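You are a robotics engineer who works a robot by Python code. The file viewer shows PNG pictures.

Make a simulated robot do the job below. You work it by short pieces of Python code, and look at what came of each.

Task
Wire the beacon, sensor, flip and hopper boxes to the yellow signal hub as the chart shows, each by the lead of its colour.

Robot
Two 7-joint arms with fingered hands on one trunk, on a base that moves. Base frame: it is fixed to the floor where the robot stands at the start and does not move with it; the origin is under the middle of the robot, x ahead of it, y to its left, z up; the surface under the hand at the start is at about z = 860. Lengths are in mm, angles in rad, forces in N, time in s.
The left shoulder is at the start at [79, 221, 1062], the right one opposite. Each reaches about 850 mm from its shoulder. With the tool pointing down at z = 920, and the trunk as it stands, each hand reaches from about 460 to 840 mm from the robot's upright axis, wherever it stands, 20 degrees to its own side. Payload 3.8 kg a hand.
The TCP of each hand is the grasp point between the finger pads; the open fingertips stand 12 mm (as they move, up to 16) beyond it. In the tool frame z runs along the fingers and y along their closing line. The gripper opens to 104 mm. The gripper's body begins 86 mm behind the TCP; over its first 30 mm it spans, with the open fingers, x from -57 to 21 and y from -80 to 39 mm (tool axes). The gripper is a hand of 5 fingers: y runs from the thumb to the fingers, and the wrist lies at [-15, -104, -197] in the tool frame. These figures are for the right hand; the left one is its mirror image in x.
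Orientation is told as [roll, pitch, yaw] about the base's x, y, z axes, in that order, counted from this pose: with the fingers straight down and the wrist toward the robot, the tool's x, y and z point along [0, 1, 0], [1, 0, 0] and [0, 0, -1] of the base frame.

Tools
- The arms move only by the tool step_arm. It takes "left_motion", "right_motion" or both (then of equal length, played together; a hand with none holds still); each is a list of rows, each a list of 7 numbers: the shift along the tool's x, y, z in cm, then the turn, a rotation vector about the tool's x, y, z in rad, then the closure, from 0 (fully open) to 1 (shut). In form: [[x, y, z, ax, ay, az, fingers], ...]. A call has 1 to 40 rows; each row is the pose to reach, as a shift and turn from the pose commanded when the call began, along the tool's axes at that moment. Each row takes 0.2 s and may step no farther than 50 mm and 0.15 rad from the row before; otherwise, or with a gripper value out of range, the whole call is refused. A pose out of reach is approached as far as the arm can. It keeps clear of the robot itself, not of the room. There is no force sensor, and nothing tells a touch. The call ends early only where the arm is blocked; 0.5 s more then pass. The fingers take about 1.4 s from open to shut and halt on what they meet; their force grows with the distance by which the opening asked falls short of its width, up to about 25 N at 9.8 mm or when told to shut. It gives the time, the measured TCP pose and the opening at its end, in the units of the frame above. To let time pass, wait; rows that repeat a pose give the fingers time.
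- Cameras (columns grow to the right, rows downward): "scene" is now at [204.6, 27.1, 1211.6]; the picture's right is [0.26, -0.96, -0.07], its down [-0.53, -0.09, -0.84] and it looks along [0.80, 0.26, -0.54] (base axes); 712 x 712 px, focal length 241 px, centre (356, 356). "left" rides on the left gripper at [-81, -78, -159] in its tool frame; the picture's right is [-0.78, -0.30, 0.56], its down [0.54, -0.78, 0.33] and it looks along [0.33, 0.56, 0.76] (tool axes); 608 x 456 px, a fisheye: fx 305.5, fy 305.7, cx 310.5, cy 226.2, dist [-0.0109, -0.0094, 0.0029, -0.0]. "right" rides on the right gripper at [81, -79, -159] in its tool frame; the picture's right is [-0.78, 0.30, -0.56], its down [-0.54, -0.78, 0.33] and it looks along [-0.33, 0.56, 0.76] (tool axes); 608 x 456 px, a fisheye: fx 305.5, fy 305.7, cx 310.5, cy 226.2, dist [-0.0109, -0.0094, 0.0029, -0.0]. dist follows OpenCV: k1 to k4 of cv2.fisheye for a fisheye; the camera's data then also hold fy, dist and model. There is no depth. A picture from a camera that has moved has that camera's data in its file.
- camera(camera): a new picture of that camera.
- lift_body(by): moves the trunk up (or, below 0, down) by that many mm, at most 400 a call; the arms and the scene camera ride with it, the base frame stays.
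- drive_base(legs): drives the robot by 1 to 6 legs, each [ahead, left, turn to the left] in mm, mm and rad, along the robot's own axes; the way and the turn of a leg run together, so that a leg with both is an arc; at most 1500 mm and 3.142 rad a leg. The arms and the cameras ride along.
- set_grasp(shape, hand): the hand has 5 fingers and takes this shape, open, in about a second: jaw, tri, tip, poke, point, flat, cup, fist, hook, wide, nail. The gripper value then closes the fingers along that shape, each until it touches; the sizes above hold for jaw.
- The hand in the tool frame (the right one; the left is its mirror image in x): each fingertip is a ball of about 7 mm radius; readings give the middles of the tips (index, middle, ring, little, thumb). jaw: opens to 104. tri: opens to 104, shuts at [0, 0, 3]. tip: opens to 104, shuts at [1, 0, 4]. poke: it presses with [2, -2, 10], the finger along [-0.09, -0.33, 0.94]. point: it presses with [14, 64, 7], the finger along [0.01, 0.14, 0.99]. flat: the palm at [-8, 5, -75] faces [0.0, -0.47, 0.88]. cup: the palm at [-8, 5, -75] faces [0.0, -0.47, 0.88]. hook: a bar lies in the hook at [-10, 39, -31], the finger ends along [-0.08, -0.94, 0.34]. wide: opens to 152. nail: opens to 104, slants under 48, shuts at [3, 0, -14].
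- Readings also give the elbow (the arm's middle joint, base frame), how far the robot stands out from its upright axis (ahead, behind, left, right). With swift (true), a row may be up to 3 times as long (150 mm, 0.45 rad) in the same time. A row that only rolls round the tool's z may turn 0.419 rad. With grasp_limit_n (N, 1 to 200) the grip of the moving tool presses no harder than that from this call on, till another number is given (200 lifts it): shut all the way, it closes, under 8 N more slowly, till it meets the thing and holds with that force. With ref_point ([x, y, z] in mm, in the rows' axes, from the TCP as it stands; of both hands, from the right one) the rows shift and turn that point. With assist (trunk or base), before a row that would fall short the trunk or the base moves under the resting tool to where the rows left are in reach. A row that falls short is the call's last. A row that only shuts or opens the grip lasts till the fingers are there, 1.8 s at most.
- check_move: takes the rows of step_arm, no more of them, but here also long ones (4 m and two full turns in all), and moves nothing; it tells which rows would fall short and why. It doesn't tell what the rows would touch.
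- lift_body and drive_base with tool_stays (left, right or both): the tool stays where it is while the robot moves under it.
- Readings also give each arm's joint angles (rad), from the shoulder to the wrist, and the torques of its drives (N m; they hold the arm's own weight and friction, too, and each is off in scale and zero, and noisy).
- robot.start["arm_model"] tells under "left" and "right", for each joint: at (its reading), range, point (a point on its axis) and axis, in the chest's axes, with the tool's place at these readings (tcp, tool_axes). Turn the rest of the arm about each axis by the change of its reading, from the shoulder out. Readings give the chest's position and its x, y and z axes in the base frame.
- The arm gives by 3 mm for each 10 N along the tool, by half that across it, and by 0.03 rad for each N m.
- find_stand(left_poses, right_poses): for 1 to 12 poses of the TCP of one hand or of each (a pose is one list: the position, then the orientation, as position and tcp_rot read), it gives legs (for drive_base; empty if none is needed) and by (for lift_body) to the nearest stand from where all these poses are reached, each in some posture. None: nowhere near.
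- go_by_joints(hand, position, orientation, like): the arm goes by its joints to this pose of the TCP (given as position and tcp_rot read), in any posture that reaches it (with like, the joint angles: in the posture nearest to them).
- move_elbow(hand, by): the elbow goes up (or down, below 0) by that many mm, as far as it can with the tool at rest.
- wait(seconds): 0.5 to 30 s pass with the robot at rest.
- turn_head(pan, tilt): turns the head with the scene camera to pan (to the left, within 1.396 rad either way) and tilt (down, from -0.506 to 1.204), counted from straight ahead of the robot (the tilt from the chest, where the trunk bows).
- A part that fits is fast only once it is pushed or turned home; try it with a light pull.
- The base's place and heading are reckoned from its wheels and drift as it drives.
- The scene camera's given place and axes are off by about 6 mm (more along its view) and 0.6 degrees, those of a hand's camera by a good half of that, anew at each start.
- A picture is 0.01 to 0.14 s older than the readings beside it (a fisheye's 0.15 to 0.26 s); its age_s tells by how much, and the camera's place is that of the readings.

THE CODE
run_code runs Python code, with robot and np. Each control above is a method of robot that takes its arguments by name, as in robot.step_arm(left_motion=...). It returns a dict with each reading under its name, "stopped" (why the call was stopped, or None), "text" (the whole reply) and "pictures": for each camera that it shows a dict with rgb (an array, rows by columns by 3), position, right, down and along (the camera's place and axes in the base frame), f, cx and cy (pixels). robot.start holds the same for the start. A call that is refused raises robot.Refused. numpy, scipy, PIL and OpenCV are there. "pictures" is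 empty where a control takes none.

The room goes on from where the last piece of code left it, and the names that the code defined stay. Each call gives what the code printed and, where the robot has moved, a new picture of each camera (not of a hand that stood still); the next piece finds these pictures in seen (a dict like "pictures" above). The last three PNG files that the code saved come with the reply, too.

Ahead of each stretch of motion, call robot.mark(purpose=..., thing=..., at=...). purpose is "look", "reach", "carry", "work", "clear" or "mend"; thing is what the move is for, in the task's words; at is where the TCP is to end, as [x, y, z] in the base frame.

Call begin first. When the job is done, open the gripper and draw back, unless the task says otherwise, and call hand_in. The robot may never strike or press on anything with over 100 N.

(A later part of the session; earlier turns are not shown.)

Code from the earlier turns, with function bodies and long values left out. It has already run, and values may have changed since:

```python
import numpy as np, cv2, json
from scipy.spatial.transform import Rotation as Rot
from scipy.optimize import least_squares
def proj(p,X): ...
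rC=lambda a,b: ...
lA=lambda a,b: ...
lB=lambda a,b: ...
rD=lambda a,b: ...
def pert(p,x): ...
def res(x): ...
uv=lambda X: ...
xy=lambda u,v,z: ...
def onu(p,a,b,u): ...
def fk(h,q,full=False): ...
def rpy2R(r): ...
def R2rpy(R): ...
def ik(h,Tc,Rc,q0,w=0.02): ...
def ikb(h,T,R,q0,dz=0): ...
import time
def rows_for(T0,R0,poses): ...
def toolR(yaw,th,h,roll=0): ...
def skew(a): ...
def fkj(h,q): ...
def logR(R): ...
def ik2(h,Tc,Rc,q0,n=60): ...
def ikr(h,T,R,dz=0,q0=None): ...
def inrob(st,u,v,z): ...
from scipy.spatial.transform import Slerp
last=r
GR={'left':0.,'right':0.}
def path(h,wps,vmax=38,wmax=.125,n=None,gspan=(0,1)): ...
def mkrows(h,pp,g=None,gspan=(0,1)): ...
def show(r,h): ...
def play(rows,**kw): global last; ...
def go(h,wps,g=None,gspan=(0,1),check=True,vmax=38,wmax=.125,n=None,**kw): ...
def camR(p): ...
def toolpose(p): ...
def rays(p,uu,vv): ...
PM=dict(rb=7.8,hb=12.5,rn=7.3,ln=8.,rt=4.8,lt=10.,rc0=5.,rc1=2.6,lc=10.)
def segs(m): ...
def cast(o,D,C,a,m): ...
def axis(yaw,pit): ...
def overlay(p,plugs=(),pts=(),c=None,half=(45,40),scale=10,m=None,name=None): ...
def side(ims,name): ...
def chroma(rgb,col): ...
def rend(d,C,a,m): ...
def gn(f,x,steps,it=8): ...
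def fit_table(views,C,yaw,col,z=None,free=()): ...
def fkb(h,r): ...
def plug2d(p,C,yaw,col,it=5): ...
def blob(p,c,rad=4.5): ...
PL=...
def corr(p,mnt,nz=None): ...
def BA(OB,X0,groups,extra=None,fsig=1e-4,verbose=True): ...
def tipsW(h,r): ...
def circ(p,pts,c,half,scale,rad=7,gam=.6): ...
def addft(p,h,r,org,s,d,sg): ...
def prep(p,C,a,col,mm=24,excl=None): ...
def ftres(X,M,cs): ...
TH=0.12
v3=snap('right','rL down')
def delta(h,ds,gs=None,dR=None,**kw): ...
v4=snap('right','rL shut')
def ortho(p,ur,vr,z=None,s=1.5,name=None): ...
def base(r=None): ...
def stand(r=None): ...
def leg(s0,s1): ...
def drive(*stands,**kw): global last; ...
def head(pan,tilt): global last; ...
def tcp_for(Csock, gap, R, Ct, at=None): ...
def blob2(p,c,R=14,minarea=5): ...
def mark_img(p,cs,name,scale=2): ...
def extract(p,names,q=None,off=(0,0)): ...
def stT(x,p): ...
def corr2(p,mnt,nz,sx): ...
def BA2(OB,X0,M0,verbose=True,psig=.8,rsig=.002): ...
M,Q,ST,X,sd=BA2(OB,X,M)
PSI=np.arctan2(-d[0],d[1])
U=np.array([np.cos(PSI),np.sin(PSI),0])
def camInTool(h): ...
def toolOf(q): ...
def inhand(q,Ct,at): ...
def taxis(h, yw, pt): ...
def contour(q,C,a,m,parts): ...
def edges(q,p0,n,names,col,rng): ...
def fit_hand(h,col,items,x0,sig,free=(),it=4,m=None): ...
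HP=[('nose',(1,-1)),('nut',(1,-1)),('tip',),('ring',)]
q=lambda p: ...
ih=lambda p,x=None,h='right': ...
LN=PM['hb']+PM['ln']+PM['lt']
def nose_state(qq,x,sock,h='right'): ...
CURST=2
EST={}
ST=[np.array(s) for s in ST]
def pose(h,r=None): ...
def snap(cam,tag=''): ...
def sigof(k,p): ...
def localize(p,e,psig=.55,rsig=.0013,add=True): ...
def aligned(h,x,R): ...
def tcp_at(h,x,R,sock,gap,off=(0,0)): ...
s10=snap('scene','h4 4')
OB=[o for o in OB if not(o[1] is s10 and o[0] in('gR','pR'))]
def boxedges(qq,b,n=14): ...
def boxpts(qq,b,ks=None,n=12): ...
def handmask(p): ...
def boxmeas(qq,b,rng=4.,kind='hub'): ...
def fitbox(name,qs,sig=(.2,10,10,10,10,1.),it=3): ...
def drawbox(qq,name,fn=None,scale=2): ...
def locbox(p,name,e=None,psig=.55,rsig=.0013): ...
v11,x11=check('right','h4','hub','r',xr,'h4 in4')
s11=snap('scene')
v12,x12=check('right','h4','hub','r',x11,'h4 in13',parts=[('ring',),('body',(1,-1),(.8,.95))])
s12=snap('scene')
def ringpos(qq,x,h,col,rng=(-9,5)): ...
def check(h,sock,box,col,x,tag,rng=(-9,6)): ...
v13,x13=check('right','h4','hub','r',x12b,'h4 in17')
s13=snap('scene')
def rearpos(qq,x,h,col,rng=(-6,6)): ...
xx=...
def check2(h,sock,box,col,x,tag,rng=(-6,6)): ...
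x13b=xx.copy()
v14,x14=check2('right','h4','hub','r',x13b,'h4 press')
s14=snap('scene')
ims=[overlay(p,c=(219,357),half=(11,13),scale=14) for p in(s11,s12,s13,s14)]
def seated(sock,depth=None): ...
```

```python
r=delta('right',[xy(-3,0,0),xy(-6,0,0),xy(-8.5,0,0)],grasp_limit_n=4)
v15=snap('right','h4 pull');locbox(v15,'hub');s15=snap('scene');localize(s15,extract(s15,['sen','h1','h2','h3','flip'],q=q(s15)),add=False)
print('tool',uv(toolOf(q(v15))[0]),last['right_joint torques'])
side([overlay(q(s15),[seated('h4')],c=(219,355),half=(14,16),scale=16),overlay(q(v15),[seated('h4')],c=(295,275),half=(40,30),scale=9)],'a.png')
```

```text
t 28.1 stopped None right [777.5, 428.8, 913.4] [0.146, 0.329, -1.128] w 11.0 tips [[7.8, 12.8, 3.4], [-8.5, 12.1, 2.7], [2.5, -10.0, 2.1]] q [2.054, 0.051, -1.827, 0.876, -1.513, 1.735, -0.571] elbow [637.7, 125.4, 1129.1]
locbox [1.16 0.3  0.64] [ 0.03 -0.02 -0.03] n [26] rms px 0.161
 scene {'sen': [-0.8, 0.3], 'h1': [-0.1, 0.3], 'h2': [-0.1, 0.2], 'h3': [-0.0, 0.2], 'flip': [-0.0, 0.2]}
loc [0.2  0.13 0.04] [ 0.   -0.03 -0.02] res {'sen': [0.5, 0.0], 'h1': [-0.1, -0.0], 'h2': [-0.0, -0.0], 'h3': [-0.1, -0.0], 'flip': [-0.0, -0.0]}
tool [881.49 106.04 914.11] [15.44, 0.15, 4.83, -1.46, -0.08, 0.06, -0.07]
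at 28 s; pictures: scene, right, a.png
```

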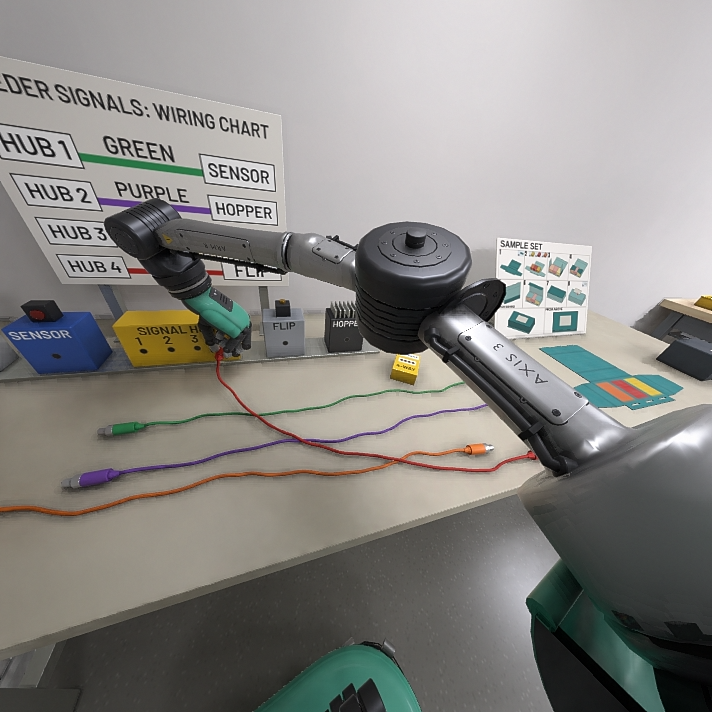

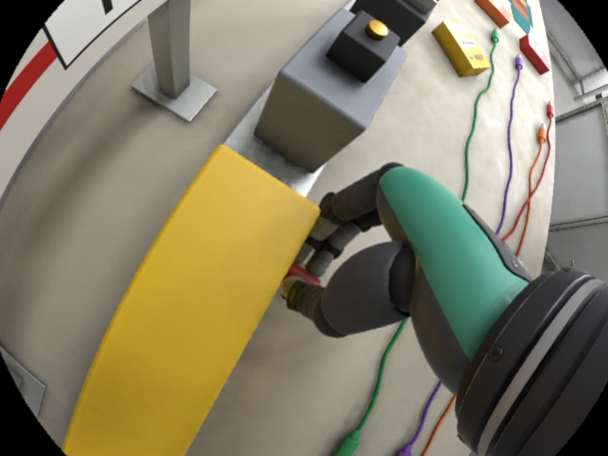

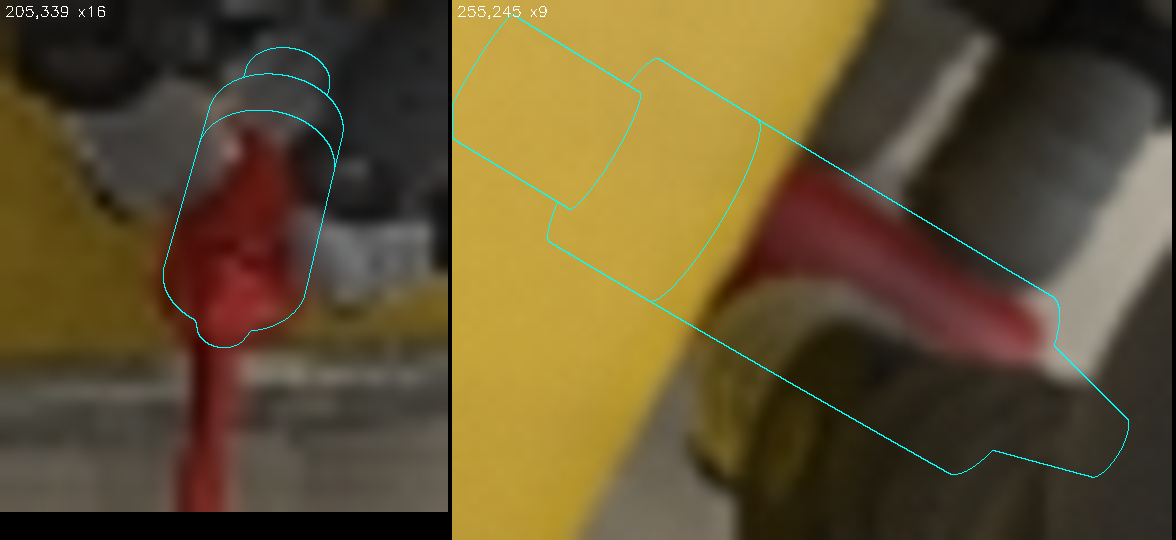

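```python
r=delta('right',[xy(-1.7,-.3,0),xy(-3.3,-.6,0)])
v16=snap('right','h4 pull2');locbox(v16,'hub');s16=snap('scene');localize(s16,extract(s16,['sen','h1','h2','h3','flip'],q=q(s16)),add=False)
print('tool',uv(toolOf(q(v16))[0]),last['right_joint torques'])
side([overlay(q(s16),[seated('h4')],c=(219,355),half=(14,16),scale=16),overlay(q(v16),[seated('h4')],c=(295,275),half=(40,30),scale=9)],'a.png')
```

```text
t 29.0 stopped None right [776.4, 427.0, 911.9] [0.144, 0.329, -1.131] w 11.6 tips [[7.8, 12.8, 3.4], [-8.0, 11.9, 3.3], [4.3, -10.7, 1.6]] q [2.058, 0.066, -1.826, 0.909, -1.513, 1.735, -0.553] elbow [638.0, 121.8, 1130.4]
locbox [1.07 0.22 1.26] [ 0.03 -0.02 -0.05] n [27] rms px 0.217
 scene {'sen': [-0.7, 0.3], 'h1': [-0.1, 0.3], 'h2': [-0.1, 0.2], 'h3': [-0.0, 0.2], 'flip': [-0.0, 0.2]}
loc [0.19 0.13 0.04] [ 0.   -0.03 -0.02] res {'sen': [0.5, 0.0], 'h1': [-0.1, -0.0], 'h2': [-0.1, 0.0], 'h3': [-0.1, -0.0], 'flip': [-0.0, -0.0]}
tool [878.32 104.47 912.95] [14.68, -0.58, 5.05, -1.28, 0.18, 0.53, -0.19]
at 29 s; pictures: scene, a.png
```

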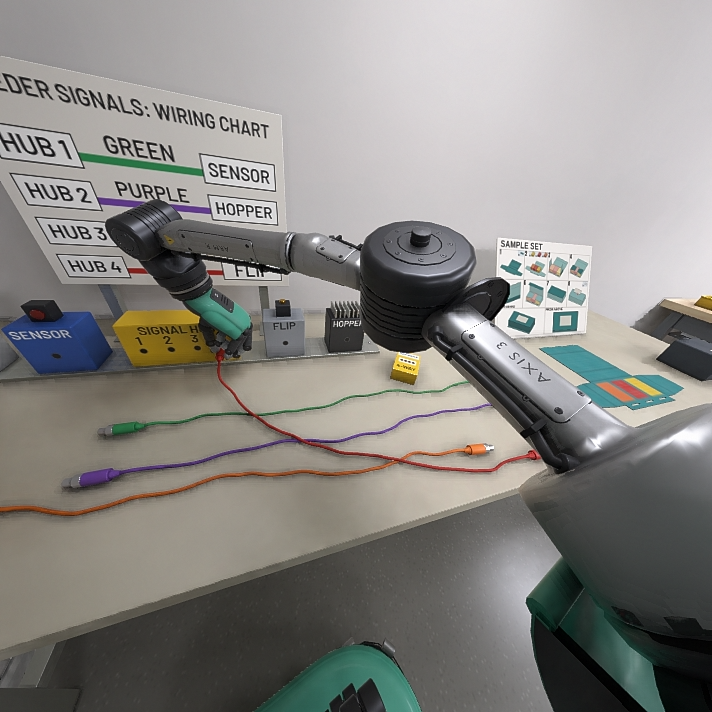

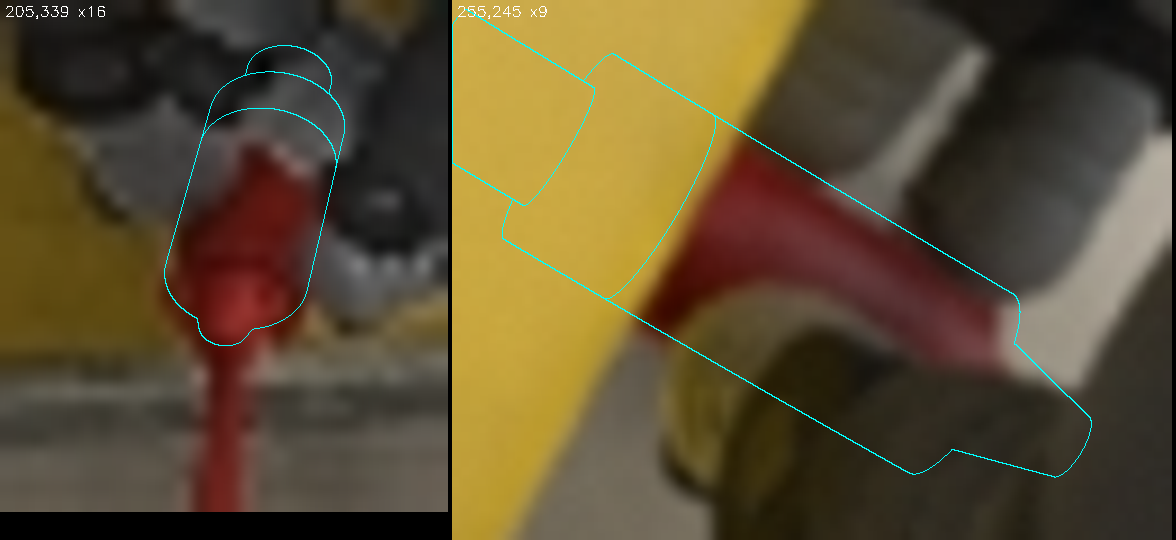

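```python
robot.mark(purpose='clear',thing='red lead plug in hub socket 4',at=list(pose('right')[0]+xy(-75,25,75)))
T,R=pose('right');up=-R[:,2]
r=delta('right',[xy(0,0,0),xy(-1,0,0)+4*up,xy(-3,0,0)+16*up,xy(-12,0,0)+36*up,xy(-32,5,0)+58*up,xy(-56,14,0)+72*up,xy(-70,22,0)+76*up],[.74,.72,.70,.68,.66,.66,.66])
v17=snap('right','h4 left');s17=snap('scene')
localize(s17,extract(s17,['sen','h1','flip','hop'],q=q(s17)),add=False);locbox(v17,'hub')
side([overlay(q(s17),[seated('h4')],c=(219,355),half=(14,16),scale=16),overlay(q(v17),[seated('h4')],half=(40,30),scale=10)],'a.png')
def virt(st,T,R):
    """the pose that, from the present stand, equals (T,R) seen from the stand st"""
    s=stand();Rz=Rot.from_euler('z',s[2]-st[2]).as_matrix();return xy(s[0],s[1],0)+Rz@(T-xy(st[0],st[1],0)),Rz@R
def test(h,st,poses):
    T0,R0_=pose(h);c=robot.check_move(**{h+'_motion':rows_for(T0,R0_,[virt(st,T,R)+(GR[h],) for T,R in poses])});return c['text'].split('\n')[0][:170]
Rp=toolR(PSI,TH,'right');x0=np.array([1.5,2,6.7,.055,.125]);Ri0=aligned('right',x0,toolR(PSI-np.pi/2,TH,'right',.3))
for st in[(240,30,.45),(250,70,.40),(255,100,.33),(255,50,.5)]:
    for k,s_ in(('oL','h3'),('pL2','h2'),('gL','h1')):
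        P=X[k]+[0,0,3];print(st,k,test('right',st,[(P+[0,0,80],Rp),(P,Rp),(P+[0,0,70],Rp),(tcp_at('right',x0,Ri0,s_,90)+[0,0,20],Ri0),(tcp_at('right',x0,Ri0,s_,-35),Ri0)]))
```

```text
t 31.8 stopped None right [700.7, 393.6, 981.1] [0.143, 0.328, -1.13] w 34.2 tips [[10.1, 25.6, 4.1], [-8.5, 24.4, 4.1], [-0.3, -25.5, 3.4]] q [2.246, 0.202, -1.759, 1.29, -1.368, 1.855, -0.323] elbow [645.5, 76.5, 1178.6]
 scene {'sen': [-0.7, 0.3], 'h1': [-0.1, 0.2], 'flip': [0.0, 0.3], 'hop': [-0.1, 0.6]}
loc [0.22 0.11 0.07] [-0.01 -0.04 -0.01] res {'sen': [0.5, 0.0], 'h1': [-0.1, 0.0], 'flip': [-0.1, -0.0], 'hop': [0.1, -0.3]}
locbox [ 6.35 -2.18  0.3 ] [ 0.01 -0.04 -0.09] n [46] rms px 0.24499999999999997
(240, 30, 0.45) oL every row is in reach
(240, 30, 0.45) pL2 every row is in reach
(240, 30, 0.45) gL every row is in reach
(250, 70, 0.4) oL every row is in reach
(250, 70, 0.4) pL2 every row is in reach
(250, 70, 0.4) gL every row is in reach
(255, 100, 0.33) oL every row is in reach
(255, 100, 0.33) pL2 every row is in reach
(255, 100, 0.33) gL every row is in reach
(255, 50, 0.5) oL every row is in reach
(255, 50, 0.5) pL2 every row is in reach
(255, 50, 0.5) gL every row is in reach
at 32 s; pictures: scene, right, a.png
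```

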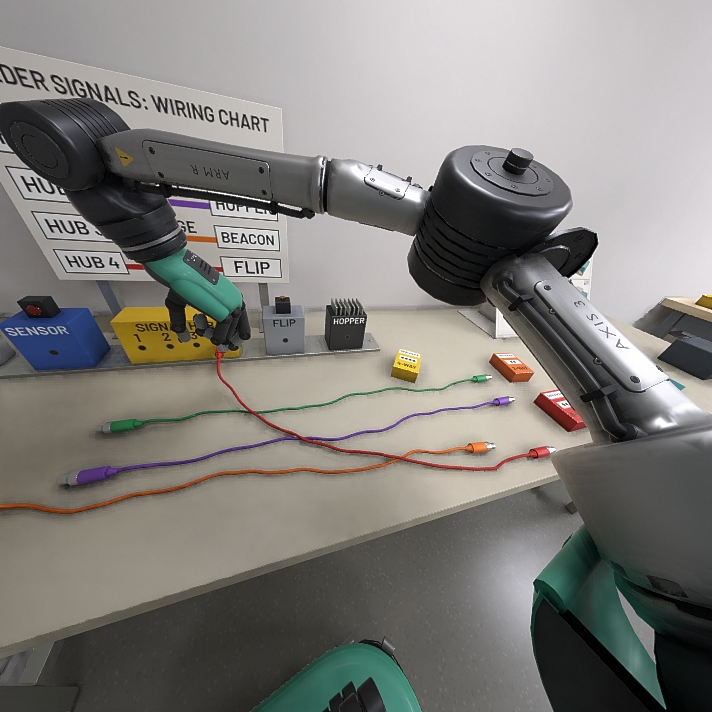

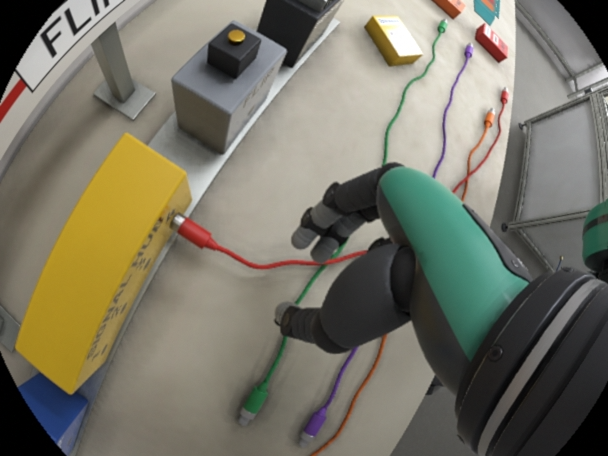

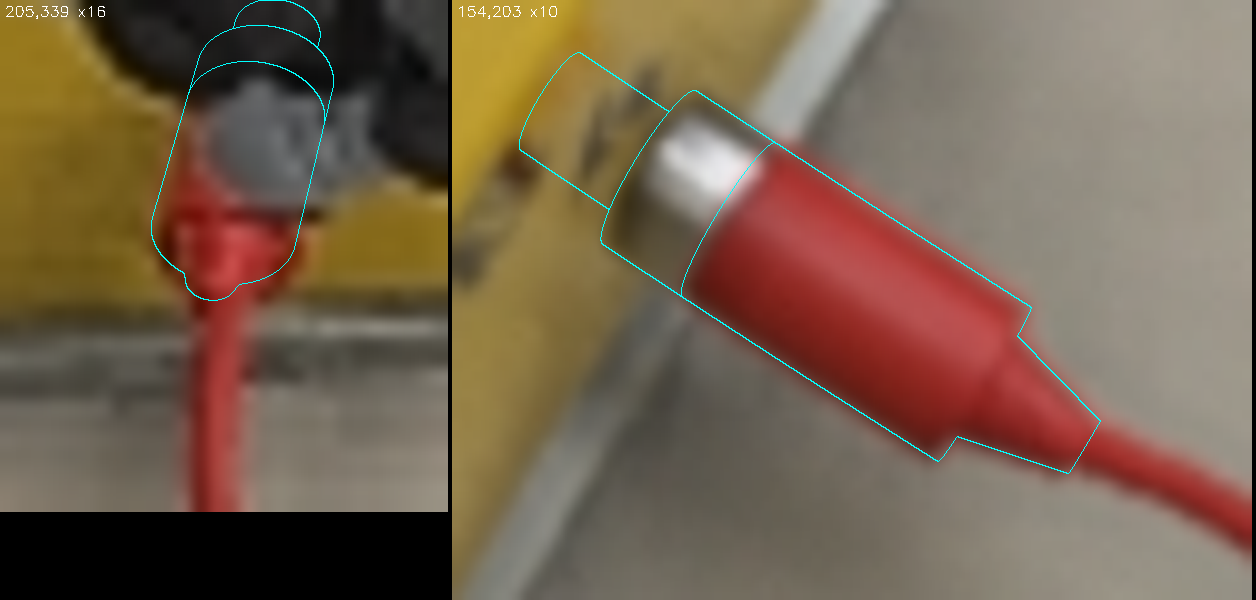

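```python
v18=snap('right','h4 left b');print(v17['position'],v18['position'],v17['age_s'],v18['age_s'],np.abs(v17['rgb'].astype(int)-v18['rgb']).mean());locbox(v18,'hub')
time.sleep(1);v19=snap('right','h4 left c');print(v19['position'],v19['age_s'],np.abs(v19['rgb'].astype(int)-v18['rgb']).mean());locbox(v19,'hub')
s19=snap('scene');print(s17['position'],s19['position'],last['chest position'])
overlay(q(v19),[seated('h4')],half=(40,30),scale=10,name='a.png');
```

```text
[ 745.1  436.2 1166.1] [ 745.1  436.2 1166.1] 0.224 0.224 13.942963219452139
locbox [ 6.35 -2.19  0.31] [ 0.01 -0.04 -0.08] n [46] rms px 0.24499999999999997
[ 745.1  436.2 1166.1] 0.224 6.528756444290551
locbox [ 6.36 -2.19  0.28] [ 0.01 -0.04 -0.08] n [46] rms px 0.252
[ 405.8  160.6 1204.1] [ 405.8  160.6 1204.1] [253.0, 111.9, 1069.7]
at 32 s; pictures: a.png
```

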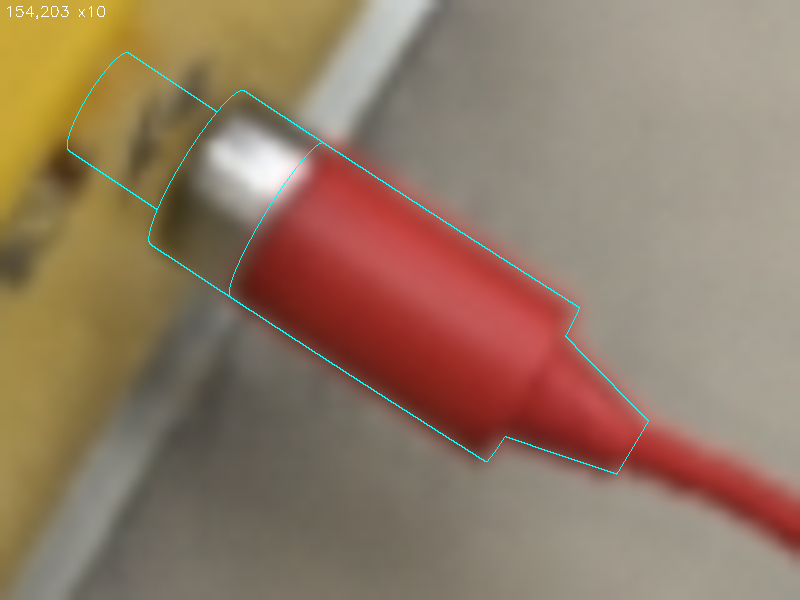

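```python
last=robot.wait(seconds=0.5);show(last,'right')
v20=snap('right','h4 left d');print(v20['position'],v20['age_s']);locbox(v20,'hub')
s20=snap('scene');print(s20['position'],last['chest position']);localize(s20,extract(s20,['sen','h1','flip','hop'],q=q(s20)),add=False);
```

```text
t 32.3 stopped None right [701.2, 393.7, 981.0] [0.14, 0.328, -1.13] w 34.2 tips [[10.1, 25.6, 4.1], [-8.5, 24.4, 4.1], [-0.3, -25.5, 3.4]] q [2.246, 0.202, -1.759, 1.286, -1.368, 1.857, -0.326] elbow [647.7, 78.7, 1177.8]
[ 747.3  435.7 1168.6] 0.235
locbox [ 0.15  0.87 -1.18] [ 0.01  0.03 -0.09] n [45] rms px 0.252
[ 406.   160.7 1204.1] [253.2, 111.9, 1069.7]
 scene {'sen': [-0.8, 0.2], 'h1': [-0.1, 0.2], 'flip': [-0.0, 0.3], 'hop': [-0.0, 0.4]}
loc [0.24 0.11 0.03] [-0.01 -0.04 -0.02] res {'sen': [0.5, 0.0], 'h1': [-0.1, 0.0], 'flip': [-0.1, -0.0], 'hop': [-0.0, -0.2]}
at 32 s; pictures: scene
```

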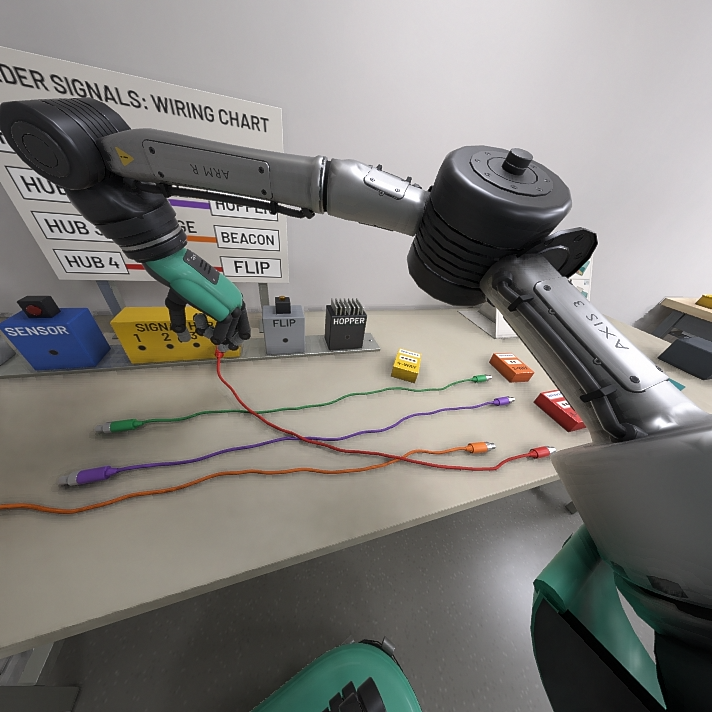

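```python
def path(h,wps,vmax=38,wmax=.125,n=None):
    T0,R0=pose(h); Ts=[T0]+[np.array(w[0],float) for w in wps]; Rs=[R0]+[w[1] for w in wps]
    seg=[max(np.linalg.norm(Ts[i+1]-Ts[i])/vmax,np.linalg.norm(logR(Rs[i+1]@Rs[i].T))/wmax,1e-3) for i in range(len(wps))]
    s=np.r_[0,np.cumsum(seg)]; L=s[-1]
    if L>3: v=[.35,.75]+[1]*int(np.ceil(max(L-2.2,0)))+[.7,.33,.08,.004]
    elif L>1.2: v=[.5]+[1]*int(np.ceil(max(L-1.1,0)))+[.5,.12,.004]
    else: v=[1,.3,.01]
    v=np.array(v);t=np.cumsum(v)/v.sum()*L; t[-1]=L
    from scipy.interpolate import PchipInterpolator
    P=PchipInterpolator(s,np.array(Ts))(t) if len(wps)>1 else np.array([Ts[0]+(Ts[1]-Ts[0])*x/L for x in t])
    RR=Slerp(s,Rot.from_matrix(np.array(Rs)))(np.clip(t,0,L)).as_matrix()
    return list(zip(P,RR))
def newstand():
    global CURST
    ST.append(ST[CURST].copy());CURST=len(ST)-1
def restand(views,names=None):
    """fit the drift of the present stand to features seen in these views: [(p,e)]"""
    x0=ST[CURST].copy()
    def f(x):
        r=[(x[:3]-x0)/[10,10,.02]]
        for i,(p,e) in enumerate(views):
            ks=list(e);nz=x[3+6*i:9+6*i]
            r+=[((proj(corr2(p,M[p['cam']],nz,x[:3]),np.array([X[k] for k in ks]))-np.array([e[k] for k in ks]))/np.array([sigof(k,p)*1.3 for k in ks])[:,None]).ravel(),nz/[.6,.6,.6,.0013,.0013,.0013]]
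        return np.concatenate(r)
    s=least_squares(f,np.r_[x0,np.zeros(6*len(views))],x_scale='jac',loss='soft_l1',f_scale=2);ST[CURST]=s.x[:3];print('drift',s.x[:3]*[1,1,57.3],'cost',round(s.cost,1))
    for i,(p,e) in enumerate(views):
        Q[id(p)]=corr2(p,M[p['cam']],s.x[3+6*i:9+6*i],s.x[:3]);print(p['cam'],s.x[3+6*i:6+6*i],{k:(proj(q(p),X[k])-e[k]).round(1).tolist() for k in e})
        if p['cam']!='scene' and p['read'] is last: EST[p['cam']]=(last,)+toolOf(q(p))
robot.mark(purpose='reach',thing='orange lead, left plug',at=list(X['oL']+[0,0,4]))
r=drive((245,45,0.44));newstand()
s21=snap('scene','stand3');l21=snap('left','stand3');v21=snap('right','stand3')
for k in('oL','pL2','gL','h1','h4'): print(k,proj(q(s21),X[k]),proj(q(s21),X[k]+[0,0,60]))
```

```text
[[23.04, 43.4, 0.21]] stopped None t 33.9 stand [242.91  52.59   0.45] R [768.17 272.52 982.37] L [ 369.54  570.8  1218.1 ]
oL [127.71 446.28] [106.69 417.78]
pL2 [227.62 439.31] [219.01 412.34]
gL [245.59 401.38] [239.98 375.31]
h1 [256.75 337.  ] [253.09 311.65]
h4 [318.72 340.93] [319.49 316.66]
at 34 s; pictures: scene, right, left
```

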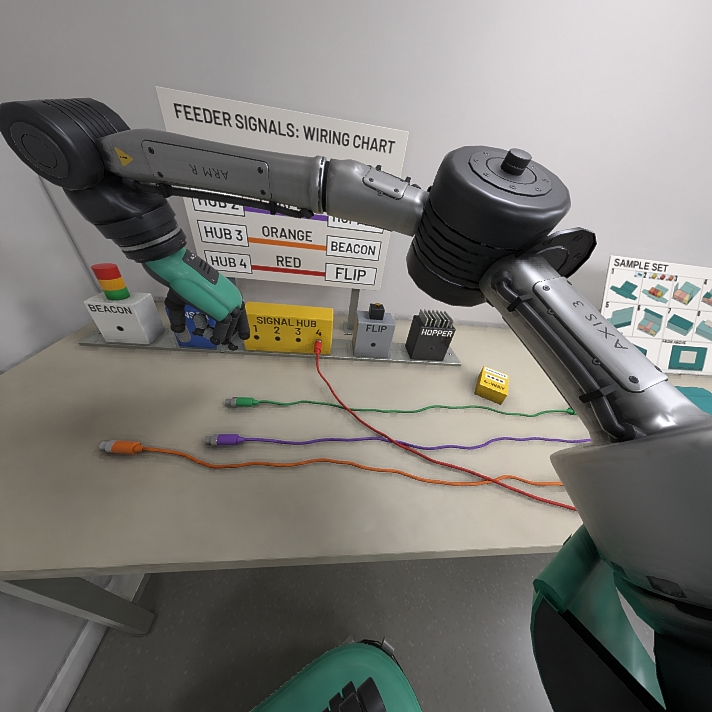

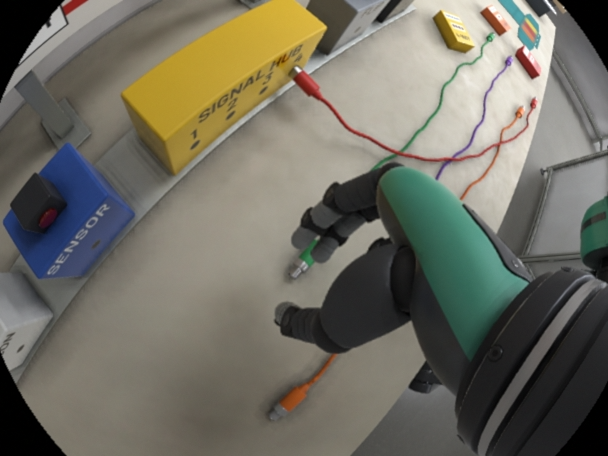

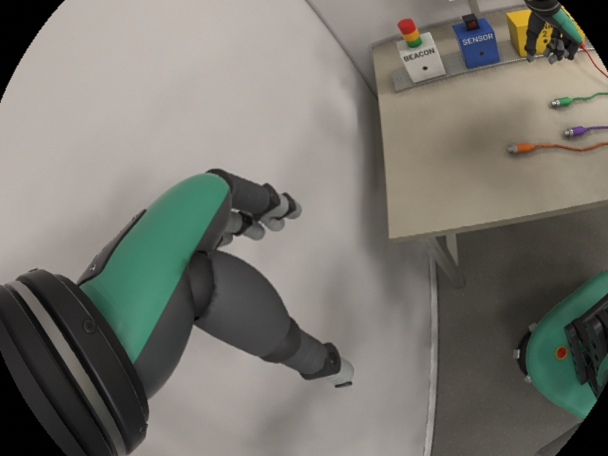

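```python
restand([(s21,extract(s21,['bea','h1','h2','h3','flip','hop'],q=q(s21))),(v21,extract(v21,['h1','h2','h3','sen'],q=q(v21))),(l21,extract(l21,['bea','sen'],q=q(l21)))])
ZP=float(np.mean([X[k][2] for k in PL]));ZT=ZP-7.6;print(ZP)
def find_plug(views,C,yaw,col,show_=None):
    C=np.array(C,float);C[2]=ZP;C,yw,e,_=fit_table([q(p) for p in views],C,yaw,col,z=ZP);print('plug',uv(C),'yaw-table',round(float((yw-PSI+np.pi)%(2*np.pi)-np.pi),3),'err',round(e,3))
    if show_: side([overlay(q(p),[(C,axis(yw,0))],half=(36,28),scale=9) for p in views],show_)
    return C,yw
Co,yo=find_plug([s21],X['oL'],1.86,'o');Co,yo=find_plug([v21],Co,yo,'o');Co,yo=find_plug([s21,v21],Co,yo,'o','a.png')
for p in (v3,v4):
    p['st']=0;T,R=toolOf(corr2(p,M['right'],np.zeros(6),np.zeros(3)));print(T,R.T@(X['rL']-T))
def grasp_pose(h,C,yaw,th=.10,roll=0.,zt=2.6,xo=2.):
    s=1 if h=='right' else -1
    R=toolR(yaw-s*np.pi/2,th,h,roll);T=C-xo*axis(yaw,0)-1.0*(R[:,1]*[1,1,0]);T[2]=ZP+zt;return T,R
Tg,Rg=grasp_pose('right',Co,yo,roll=-.05);print(Rg[:,1])
```

```text
stand3 scene {'bea': [-0.7, 0.3], 'h1': [-0.2, 0.3], 'h2': [-0.2, 0.4], 'h3': [-0.1, 0.3], 'flip': [-0.3, 0.4], 'hop': [-0.4, 0.4]}
stand3 right {'h1': [-1.2, 3.3], 'h2': [-1.3, 2.9], 'h3': [-1.3, 2.5], 'sen': [-1.1, 4.7]}
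stand3 left {'bea': [0.5, 1.1], 'sen': [0.4, 1.0]}
drift [-0.85 -1.58 -0.54] cost 6.4
scene [-0.43  0.32  0.23] {'bea': [-0.0, 0.1], 'h1': [-0.1, 0.0], 'h2': [-0.1, -0.0], 'h3': [-0.1, -0.0], 'flip': [0.1, -0.1], 'hop': [0.3, -0.1]}
right [ 0.43 -0.9  -0.08] {'h1': [-0.1, 0.0], 'h2': [0.0, 0.0], 'h3': [0.1, -0.1], 'sen': [0.3, -0.5]}
left [0.   0.44 0.22] {'bea': [-0.2, -0.0], 'sen': [-0.1, -0.1]}
869.6178411846129
plug [658.68 353.34 869.62] yaw-table 1.487 err 0.069
plug [658.51 353.91 869.62] yaw-table 1.492 err 0.111
plug [658.59 353.67 869.62] yaw-table 1.49 err 0.101
[585.61  71.54 874.1 ] [ 1.81 -0.17  4.71]
[586.18  73.55 871.7 ] [ 0.48 -1.46  2.12]
[0.95 0.29 0.05]
at 34 s; pictures: a.png
```

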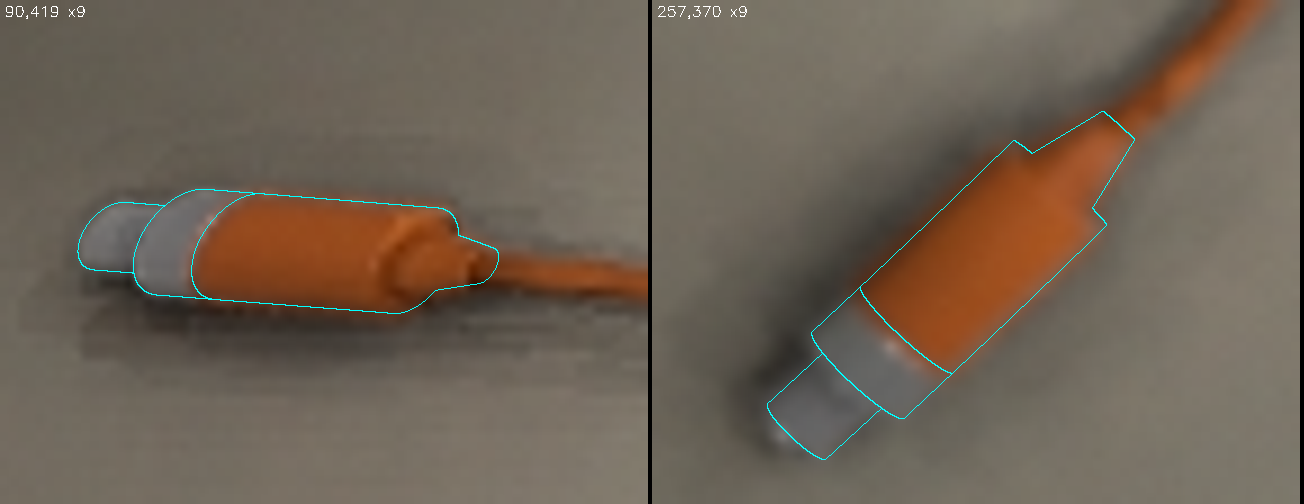

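```python
Tg,Rg=grasp_pose('right',Co,yo,roll=-.05,zt=2.0)
T,R=pose('right');Rm=Slerp([0,1],Rot.from_matrix([R,Rg]))(.88).as_matrix()
r=go('right',[(Tg+[8,-3,62],Rm),(Tg+[0,0,26],Rg)])
v22=snap('right','oL low');s22=snap('scene')
Co2,yo2=find_plug([v22],Co,yo,'o','a.png');print(uv(Co2-Co),toolOf(q(v22))[0]-Tg)
```

```text
t 36.8 stopped None right [478.1, 573.4, 897.5] [0.101, -0.051, 0.308] w 34.2 tips [[10.1, 25.6, 4.1], [-8.5, 24.4, 4.1], [-0.3, -25.5, 3.4]] q [2.243, -0.01, -1.862, 1.658, -1.803, 1.559, -0.948] elbow [584.5, 264.2, 1176.2]
plug [659.16 353.59 869.62] yaw-table 1.48 err 0.125
[ 0.57 -0.07  0.  ] [-0.    0.43 25.15]
at 37 s; pictures: scene, right, a.png
```

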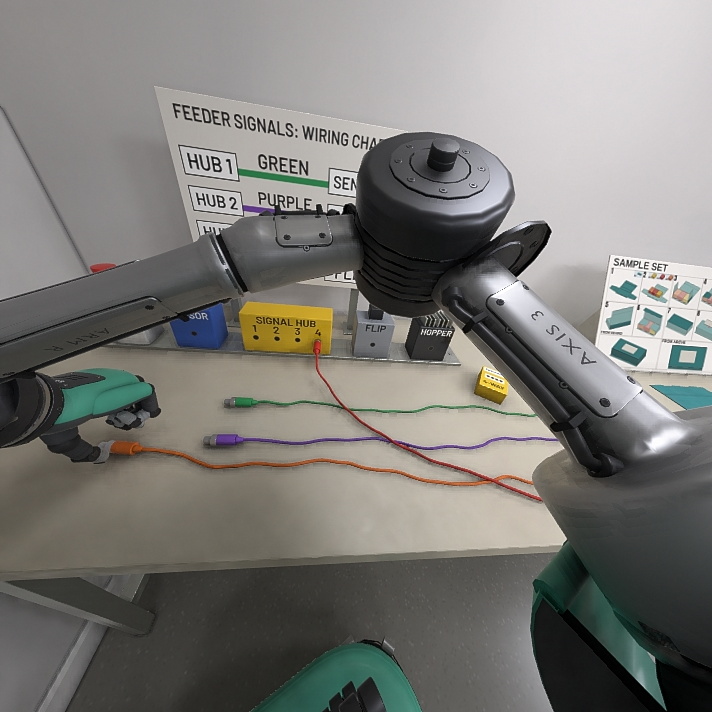

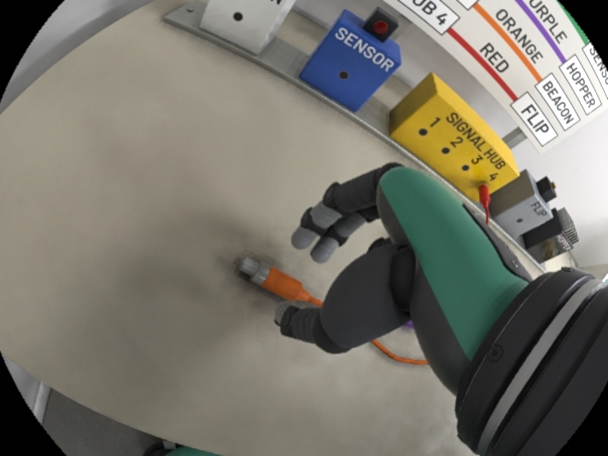

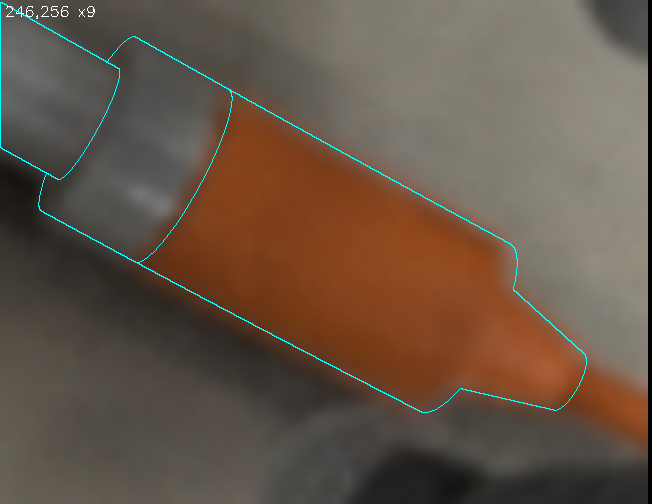

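```python
def pick(h,Tg,Rg,force=16):
    T,R=pose(h);fr=[.3,.65,.9,1,1,1];gs=[GR[h]]*3+[GR[h]+.02,1,1]
    Rs=Slerp([0,1],Rot.from_matrix([R,Rg]))(np.minimum(np.array(fr)*1.5,1)).as_matrix()
    pp=[(np.r_[T[:2]+(Tg-T)[:2]*min(1,1.5*f),T[2]+(Tg-T)[2]*f],Ri_,g) for f,Ri_,g in zip(fr,Rs,gs)]
    return play({h:rows_for(T,R,pp)},grasp_limit_n=force)
Tg,Rg=grasp_pose('right',(Co+Co2)/2+.4*axis(yo,0),1.485+PSI,roll=-.05,zt=2.0)
r=pick('right',Tg,Rg)
v23=snap('right','oL shut');print(toolOf(q(v23))[0]-Tg)
x0=np.array([2,2,4,.05,.10])
xo,_,sd_,e=fit_hand('right','o',[(q(v23),q(v23),HP+[('body',(1,-1),(.8,.95))])],x0,[2,2,1,.06,.02]);print(np.round(xo,3).tolist(),e)
overlay(q(v23),[ih(v23,xo)],c=(290,268),half=(52,42),scale=9,name='a.png');
```

```text
t 39.4 stopped None right [476.5, 572.2, 872.3] [0.102, -0.05, 0.306] w 8.5 tips [[9.2, 9.1, 4.8], [-9.0, 9.6, 4.5], [-0.4, -14.9, 3.2]] q [2.206, -0.023, -1.897, 1.663, -1.836, 1.534, -0.909] elbow [587.9, 270.6, 1162.9]
[0.56 0.26 1.47]
[1.382, 4.019, 3.852, -0.053, 0.109] 0.9067151999558164
at 39 s; pictures: scene, right, a.png
```

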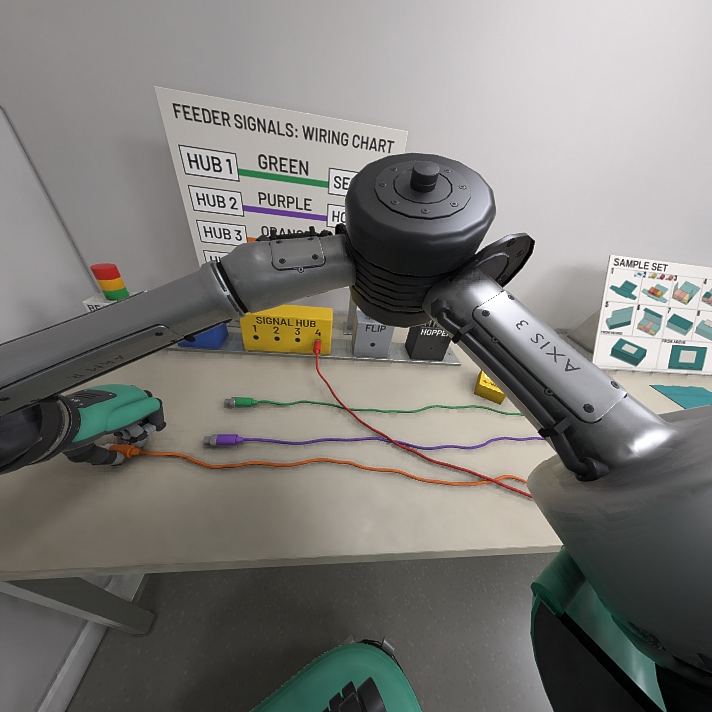

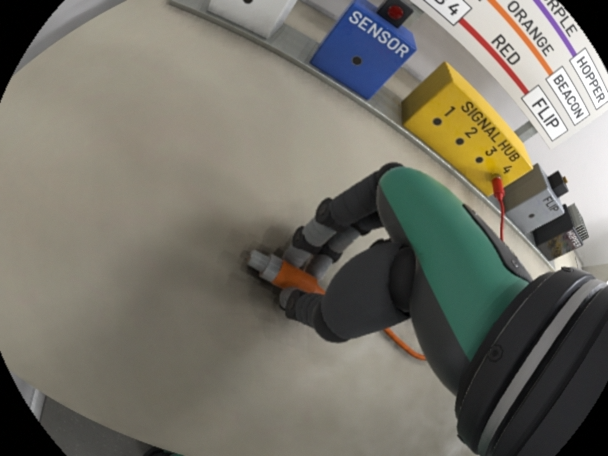

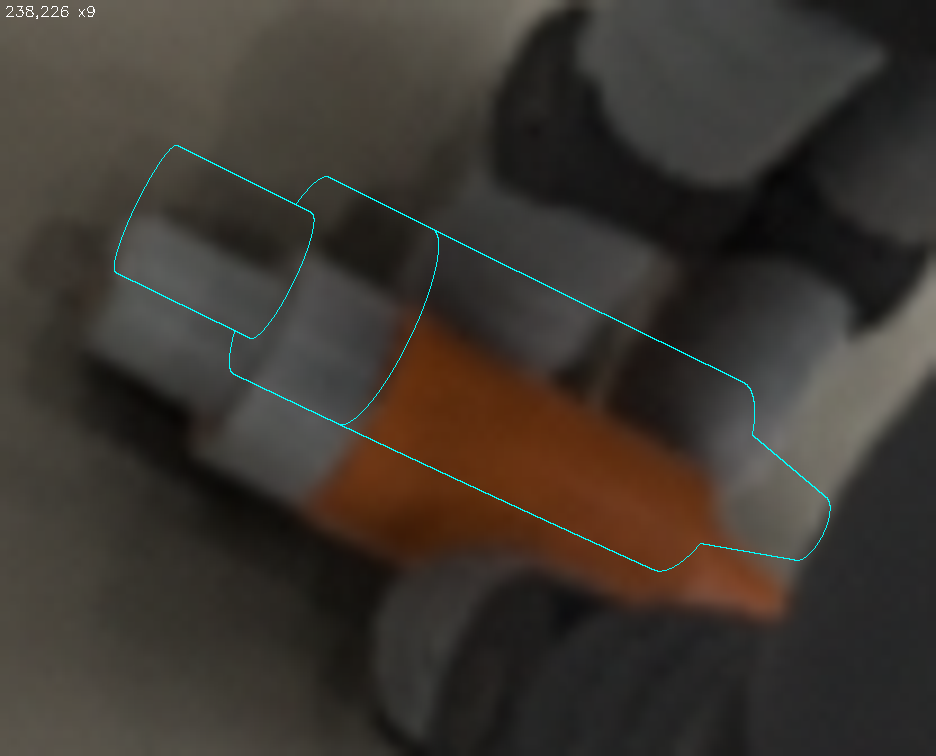

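```python
robot.mark(purpose='carry',thing='orange lead, left plug to hub 3',at=list(X['h3']-22*U+[0,0,6]))
T,R=pose('right')
r=go('right',[(T+[0,0,20],R),(T+xy(22,-30,68),R)],vmax=24)
v24=snap('right','oL up');s24=snap('scene','oL up');l24=snap('left','oL up')
localize(v24,extract(v24,['h1','h2','sen','bea'],q=q(v24)));localize(s24,extract(s24,['h1','h2','h3','flip','hop'],q=q(s24)));localize(l24,extract(l24,['bea','sen'],q=q(l24)))
def guess(h,r=None,z=5.5,th=.1):
    t=np.array((r or last)[h+'_fingertips']);return np.array([2*(1 if h=='right' else -1),((t[0,1]+t[1,1])/2+t[4,1])/2,z,0,th])
xo,_,sd_,e=fit_hand('right','o',[(q(v24),q(v24),HP+[('body',(1,-1),(.8,.95))])],guess('right'),[2,1,2,.06,.03]);print(np.round(xo,3).tolist(),sd_,e)
side([overlay(q(v24),[ih(v24,xo)],c=(285,270),half=(45,36),scale=8),overlay(q(s24),[ih(v24,xo)],half=(34,24),scale=10)],'a.png');overlay(q(l24),[ih(v24,xo)],half=(24,24),scale=14,name='b.png');
```

```text
t 41.1 stopped None right [508.9, 552.3, 939.8] [0.103, -0.048, 0.307] w 8.5 tips [[8.2, 9.8, 4.0], [-9.2, 8.9, 4.2], [-0.4, -14.9, 3.2]] q [2.334, 0.126, -1.833, 1.742, -1.749, 1.571, -1.021] elbow [607.1, 229.7, 1199.6]
oL up right {'h1': [0.9, 0.2], 'h2': [1.1, -1.1], 'sen': [1.1, 0.1], 'bea': [1.9, 0.5]}
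loc [-1.48  0.39  0.18] [0.09 0.06 0.04] res {'h1': [0.1, -0.3], 'h2': [-0.1, 0.9], 'sen': [0.2, 0.0], 'bea': [-0.4, -0.3]}
oL up scene {'h1': [0.8, 0.1], 'h2': [0.7, 0.0], 'h3': [0.6, 0.1], 'flip': [0.3, 0.2], 'hop': [0.3, 0.4]}
loc [-0.35  0.3   0.21] [ 0.02 -0.    0.08] res {'h1': [-0.2, 0.0], 'h2': [-0.1, 0.1], 'h3': [-0.0, 0.0], 'flip': [0.1, -0.1], 'hop': [0.2, -0.2]}
oL up left {'bea': [1.2, 0.3], 'sen': [1.1, 0.4]}
loc [-0.    0.49  0.23] [ 0.1  -0.04  0.09] res {'bea': [-0.2, -0.0], 'sen': [-0.1, -0.1]}
[1.742, -3.605, 2.489, 0.003, 0.097] [0.31 0.53 1.14 0.01 0.02] 0.6630825061401014
at 41 s; pictures: scene, right, a.png, b.png
```

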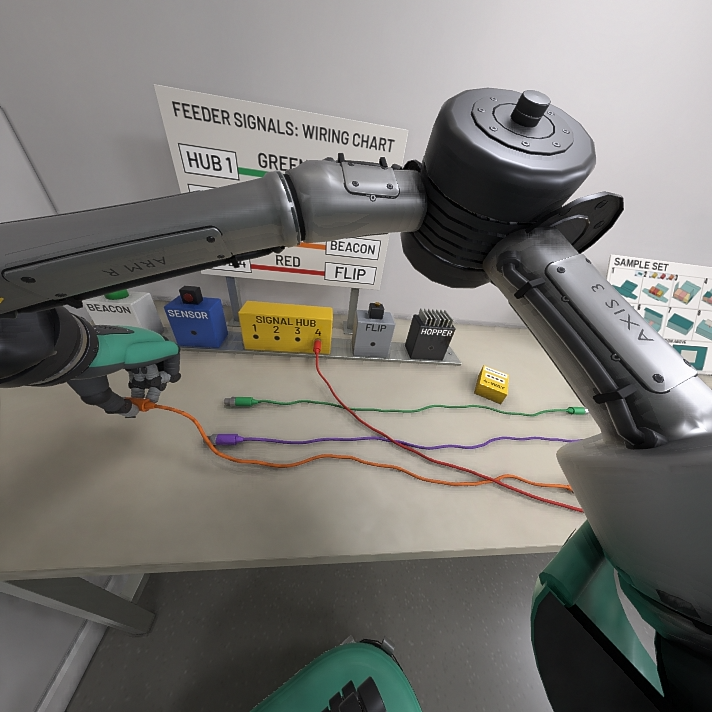

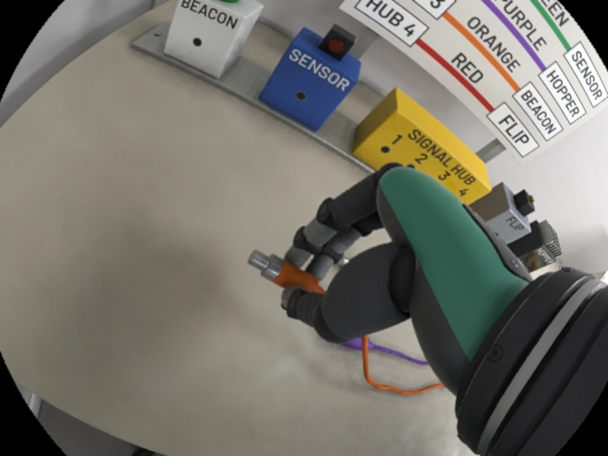

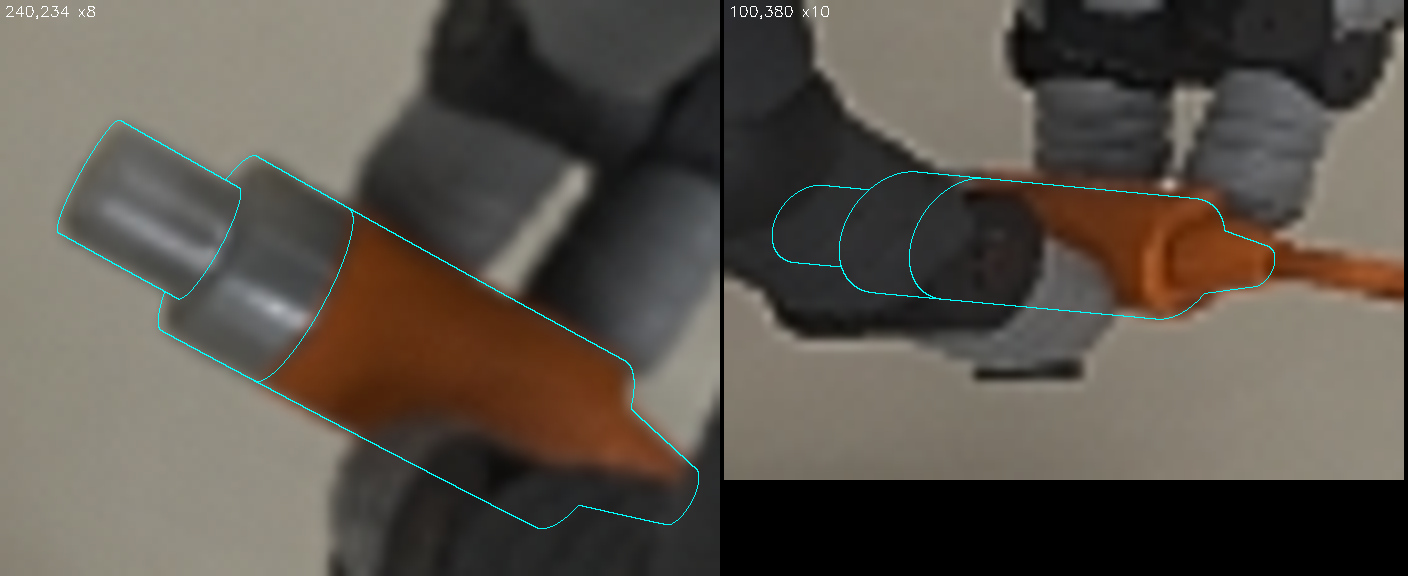

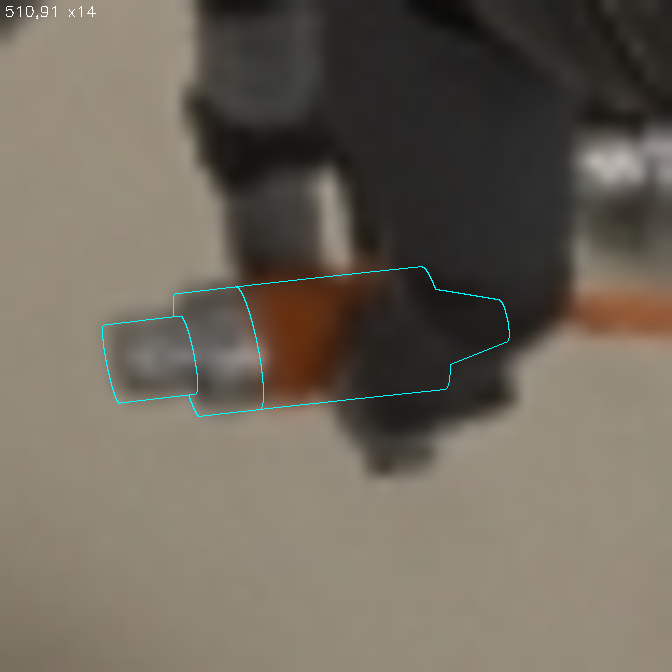

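```python
OB=[o for o in OB if not(o[1] is v24 and o[0]=='h2')]
def obsof(p): return {o[0]:o[2] for o in OB if o[1] is p}
restand([(s24,obsof(s24)),(v24,obsof(v24)),(l24,obsof(l24)),(v22,extract(v22,['h1','h2','h3','sen','bea'],q=q(v22)))])
items=[(q(v24),q(v24),HP+[('body',(1,-1),(.8,.95))]),(q(v24),q(s24),[('cone',(1,-1),(.4,.9)),('body',(1,-1),(.0,.12))]),(q(v24),q(l24),HP[:3])]
xo,_,sd_,e=fit_hand('right','o',items,xo,[2,2,2,.06,.05]);print(np.round(xo,3).tolist(),sd_.round(3).tolist(),e)
side([overlay(q(v24),[ih(v24,xo)],c=(285,270),half=(45,36),scale=6),overlay(q(s24),[ih(v24,xo)],half=(30,20),scale=9),overlay(q(l24),[ih(v24,xo)],half=(20,16),scale=11)],'a.png')
Ri=aligned('right',xo,toolR(PSI-np.pi/2,.10,'right',.28))
T,R=pose('right');T1=tcp_at('right',xo,Ri,'h3',72)+[0,0,8];Rm=Slerp([0,1],Rot.from_matrix([R,Ri]))(.7).as_matrix()
Tm=xy(765,195,950);print(uv(T),uv(T1))
r=go('right',[(Tm,Rm),(T1,Ri)])
v25=snap('right','h3 72');s25=snap('scene','h3 72')
```

```text
oL low right {'h1': [-1.2, -0.8], 'h2': [-1.4, -1.1], 'h3': [-1.4, -1.3], 'sen': [-1.1, -0.2], 'bea': [-0.2, 0.9]}
drift [-3.64 -0.28 -0.63] cost 11.5
scene [0.26 0.1  0.38] {'h1': [-0.0, 0.0], 'h2': [-0.0, 0.0], 'h3': [0.1, -0.0], 'flip': [0.0, -0.1], 'hop': [-0.1, -0.4]}
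right [-0.19  0.27  0.32] {'h1': [0.0, -0.1], 'sen': [0.3, 0.3], 'bea': [-0.2, -0.1]}
left [0.2  0.39 0.41] {'bea': [-0.1, -0.1], 'sen': [-0.1, -0.2]}
right [-0.27 -0.93  1.24] {'h1': [-0.0, -0.0], 'h2': [0.1, 0.1], 'h3': [0.1, 0.2], 'sen': [0.3, 0.1], 'bea': [-0.0, -0.3]}
[1.541, -3.048, 2.963, -0.013, 0.095] [0.182, 0.398, 0.631, 0.011, 0.015] 0.8956711231675933
[677.43 323.91 940.45] [795.22 147.42 916.  ]
t 45.2 stopped None right [684.3, 435.1, 917.4] [0.092, 0.275, -1.198] w 8.5 tips [[8.2, 9.8, 4.0], [-9.2, 8.9, 4.2], [-0.4, -14.9, 3.2]] q [2.285, 0.513, -1.974, 1.588, -1.3, 1.772, -0.12] elbow [680.8, 143.1, 1171.2]
at 45 s; pictures: scene, right, a.png
```

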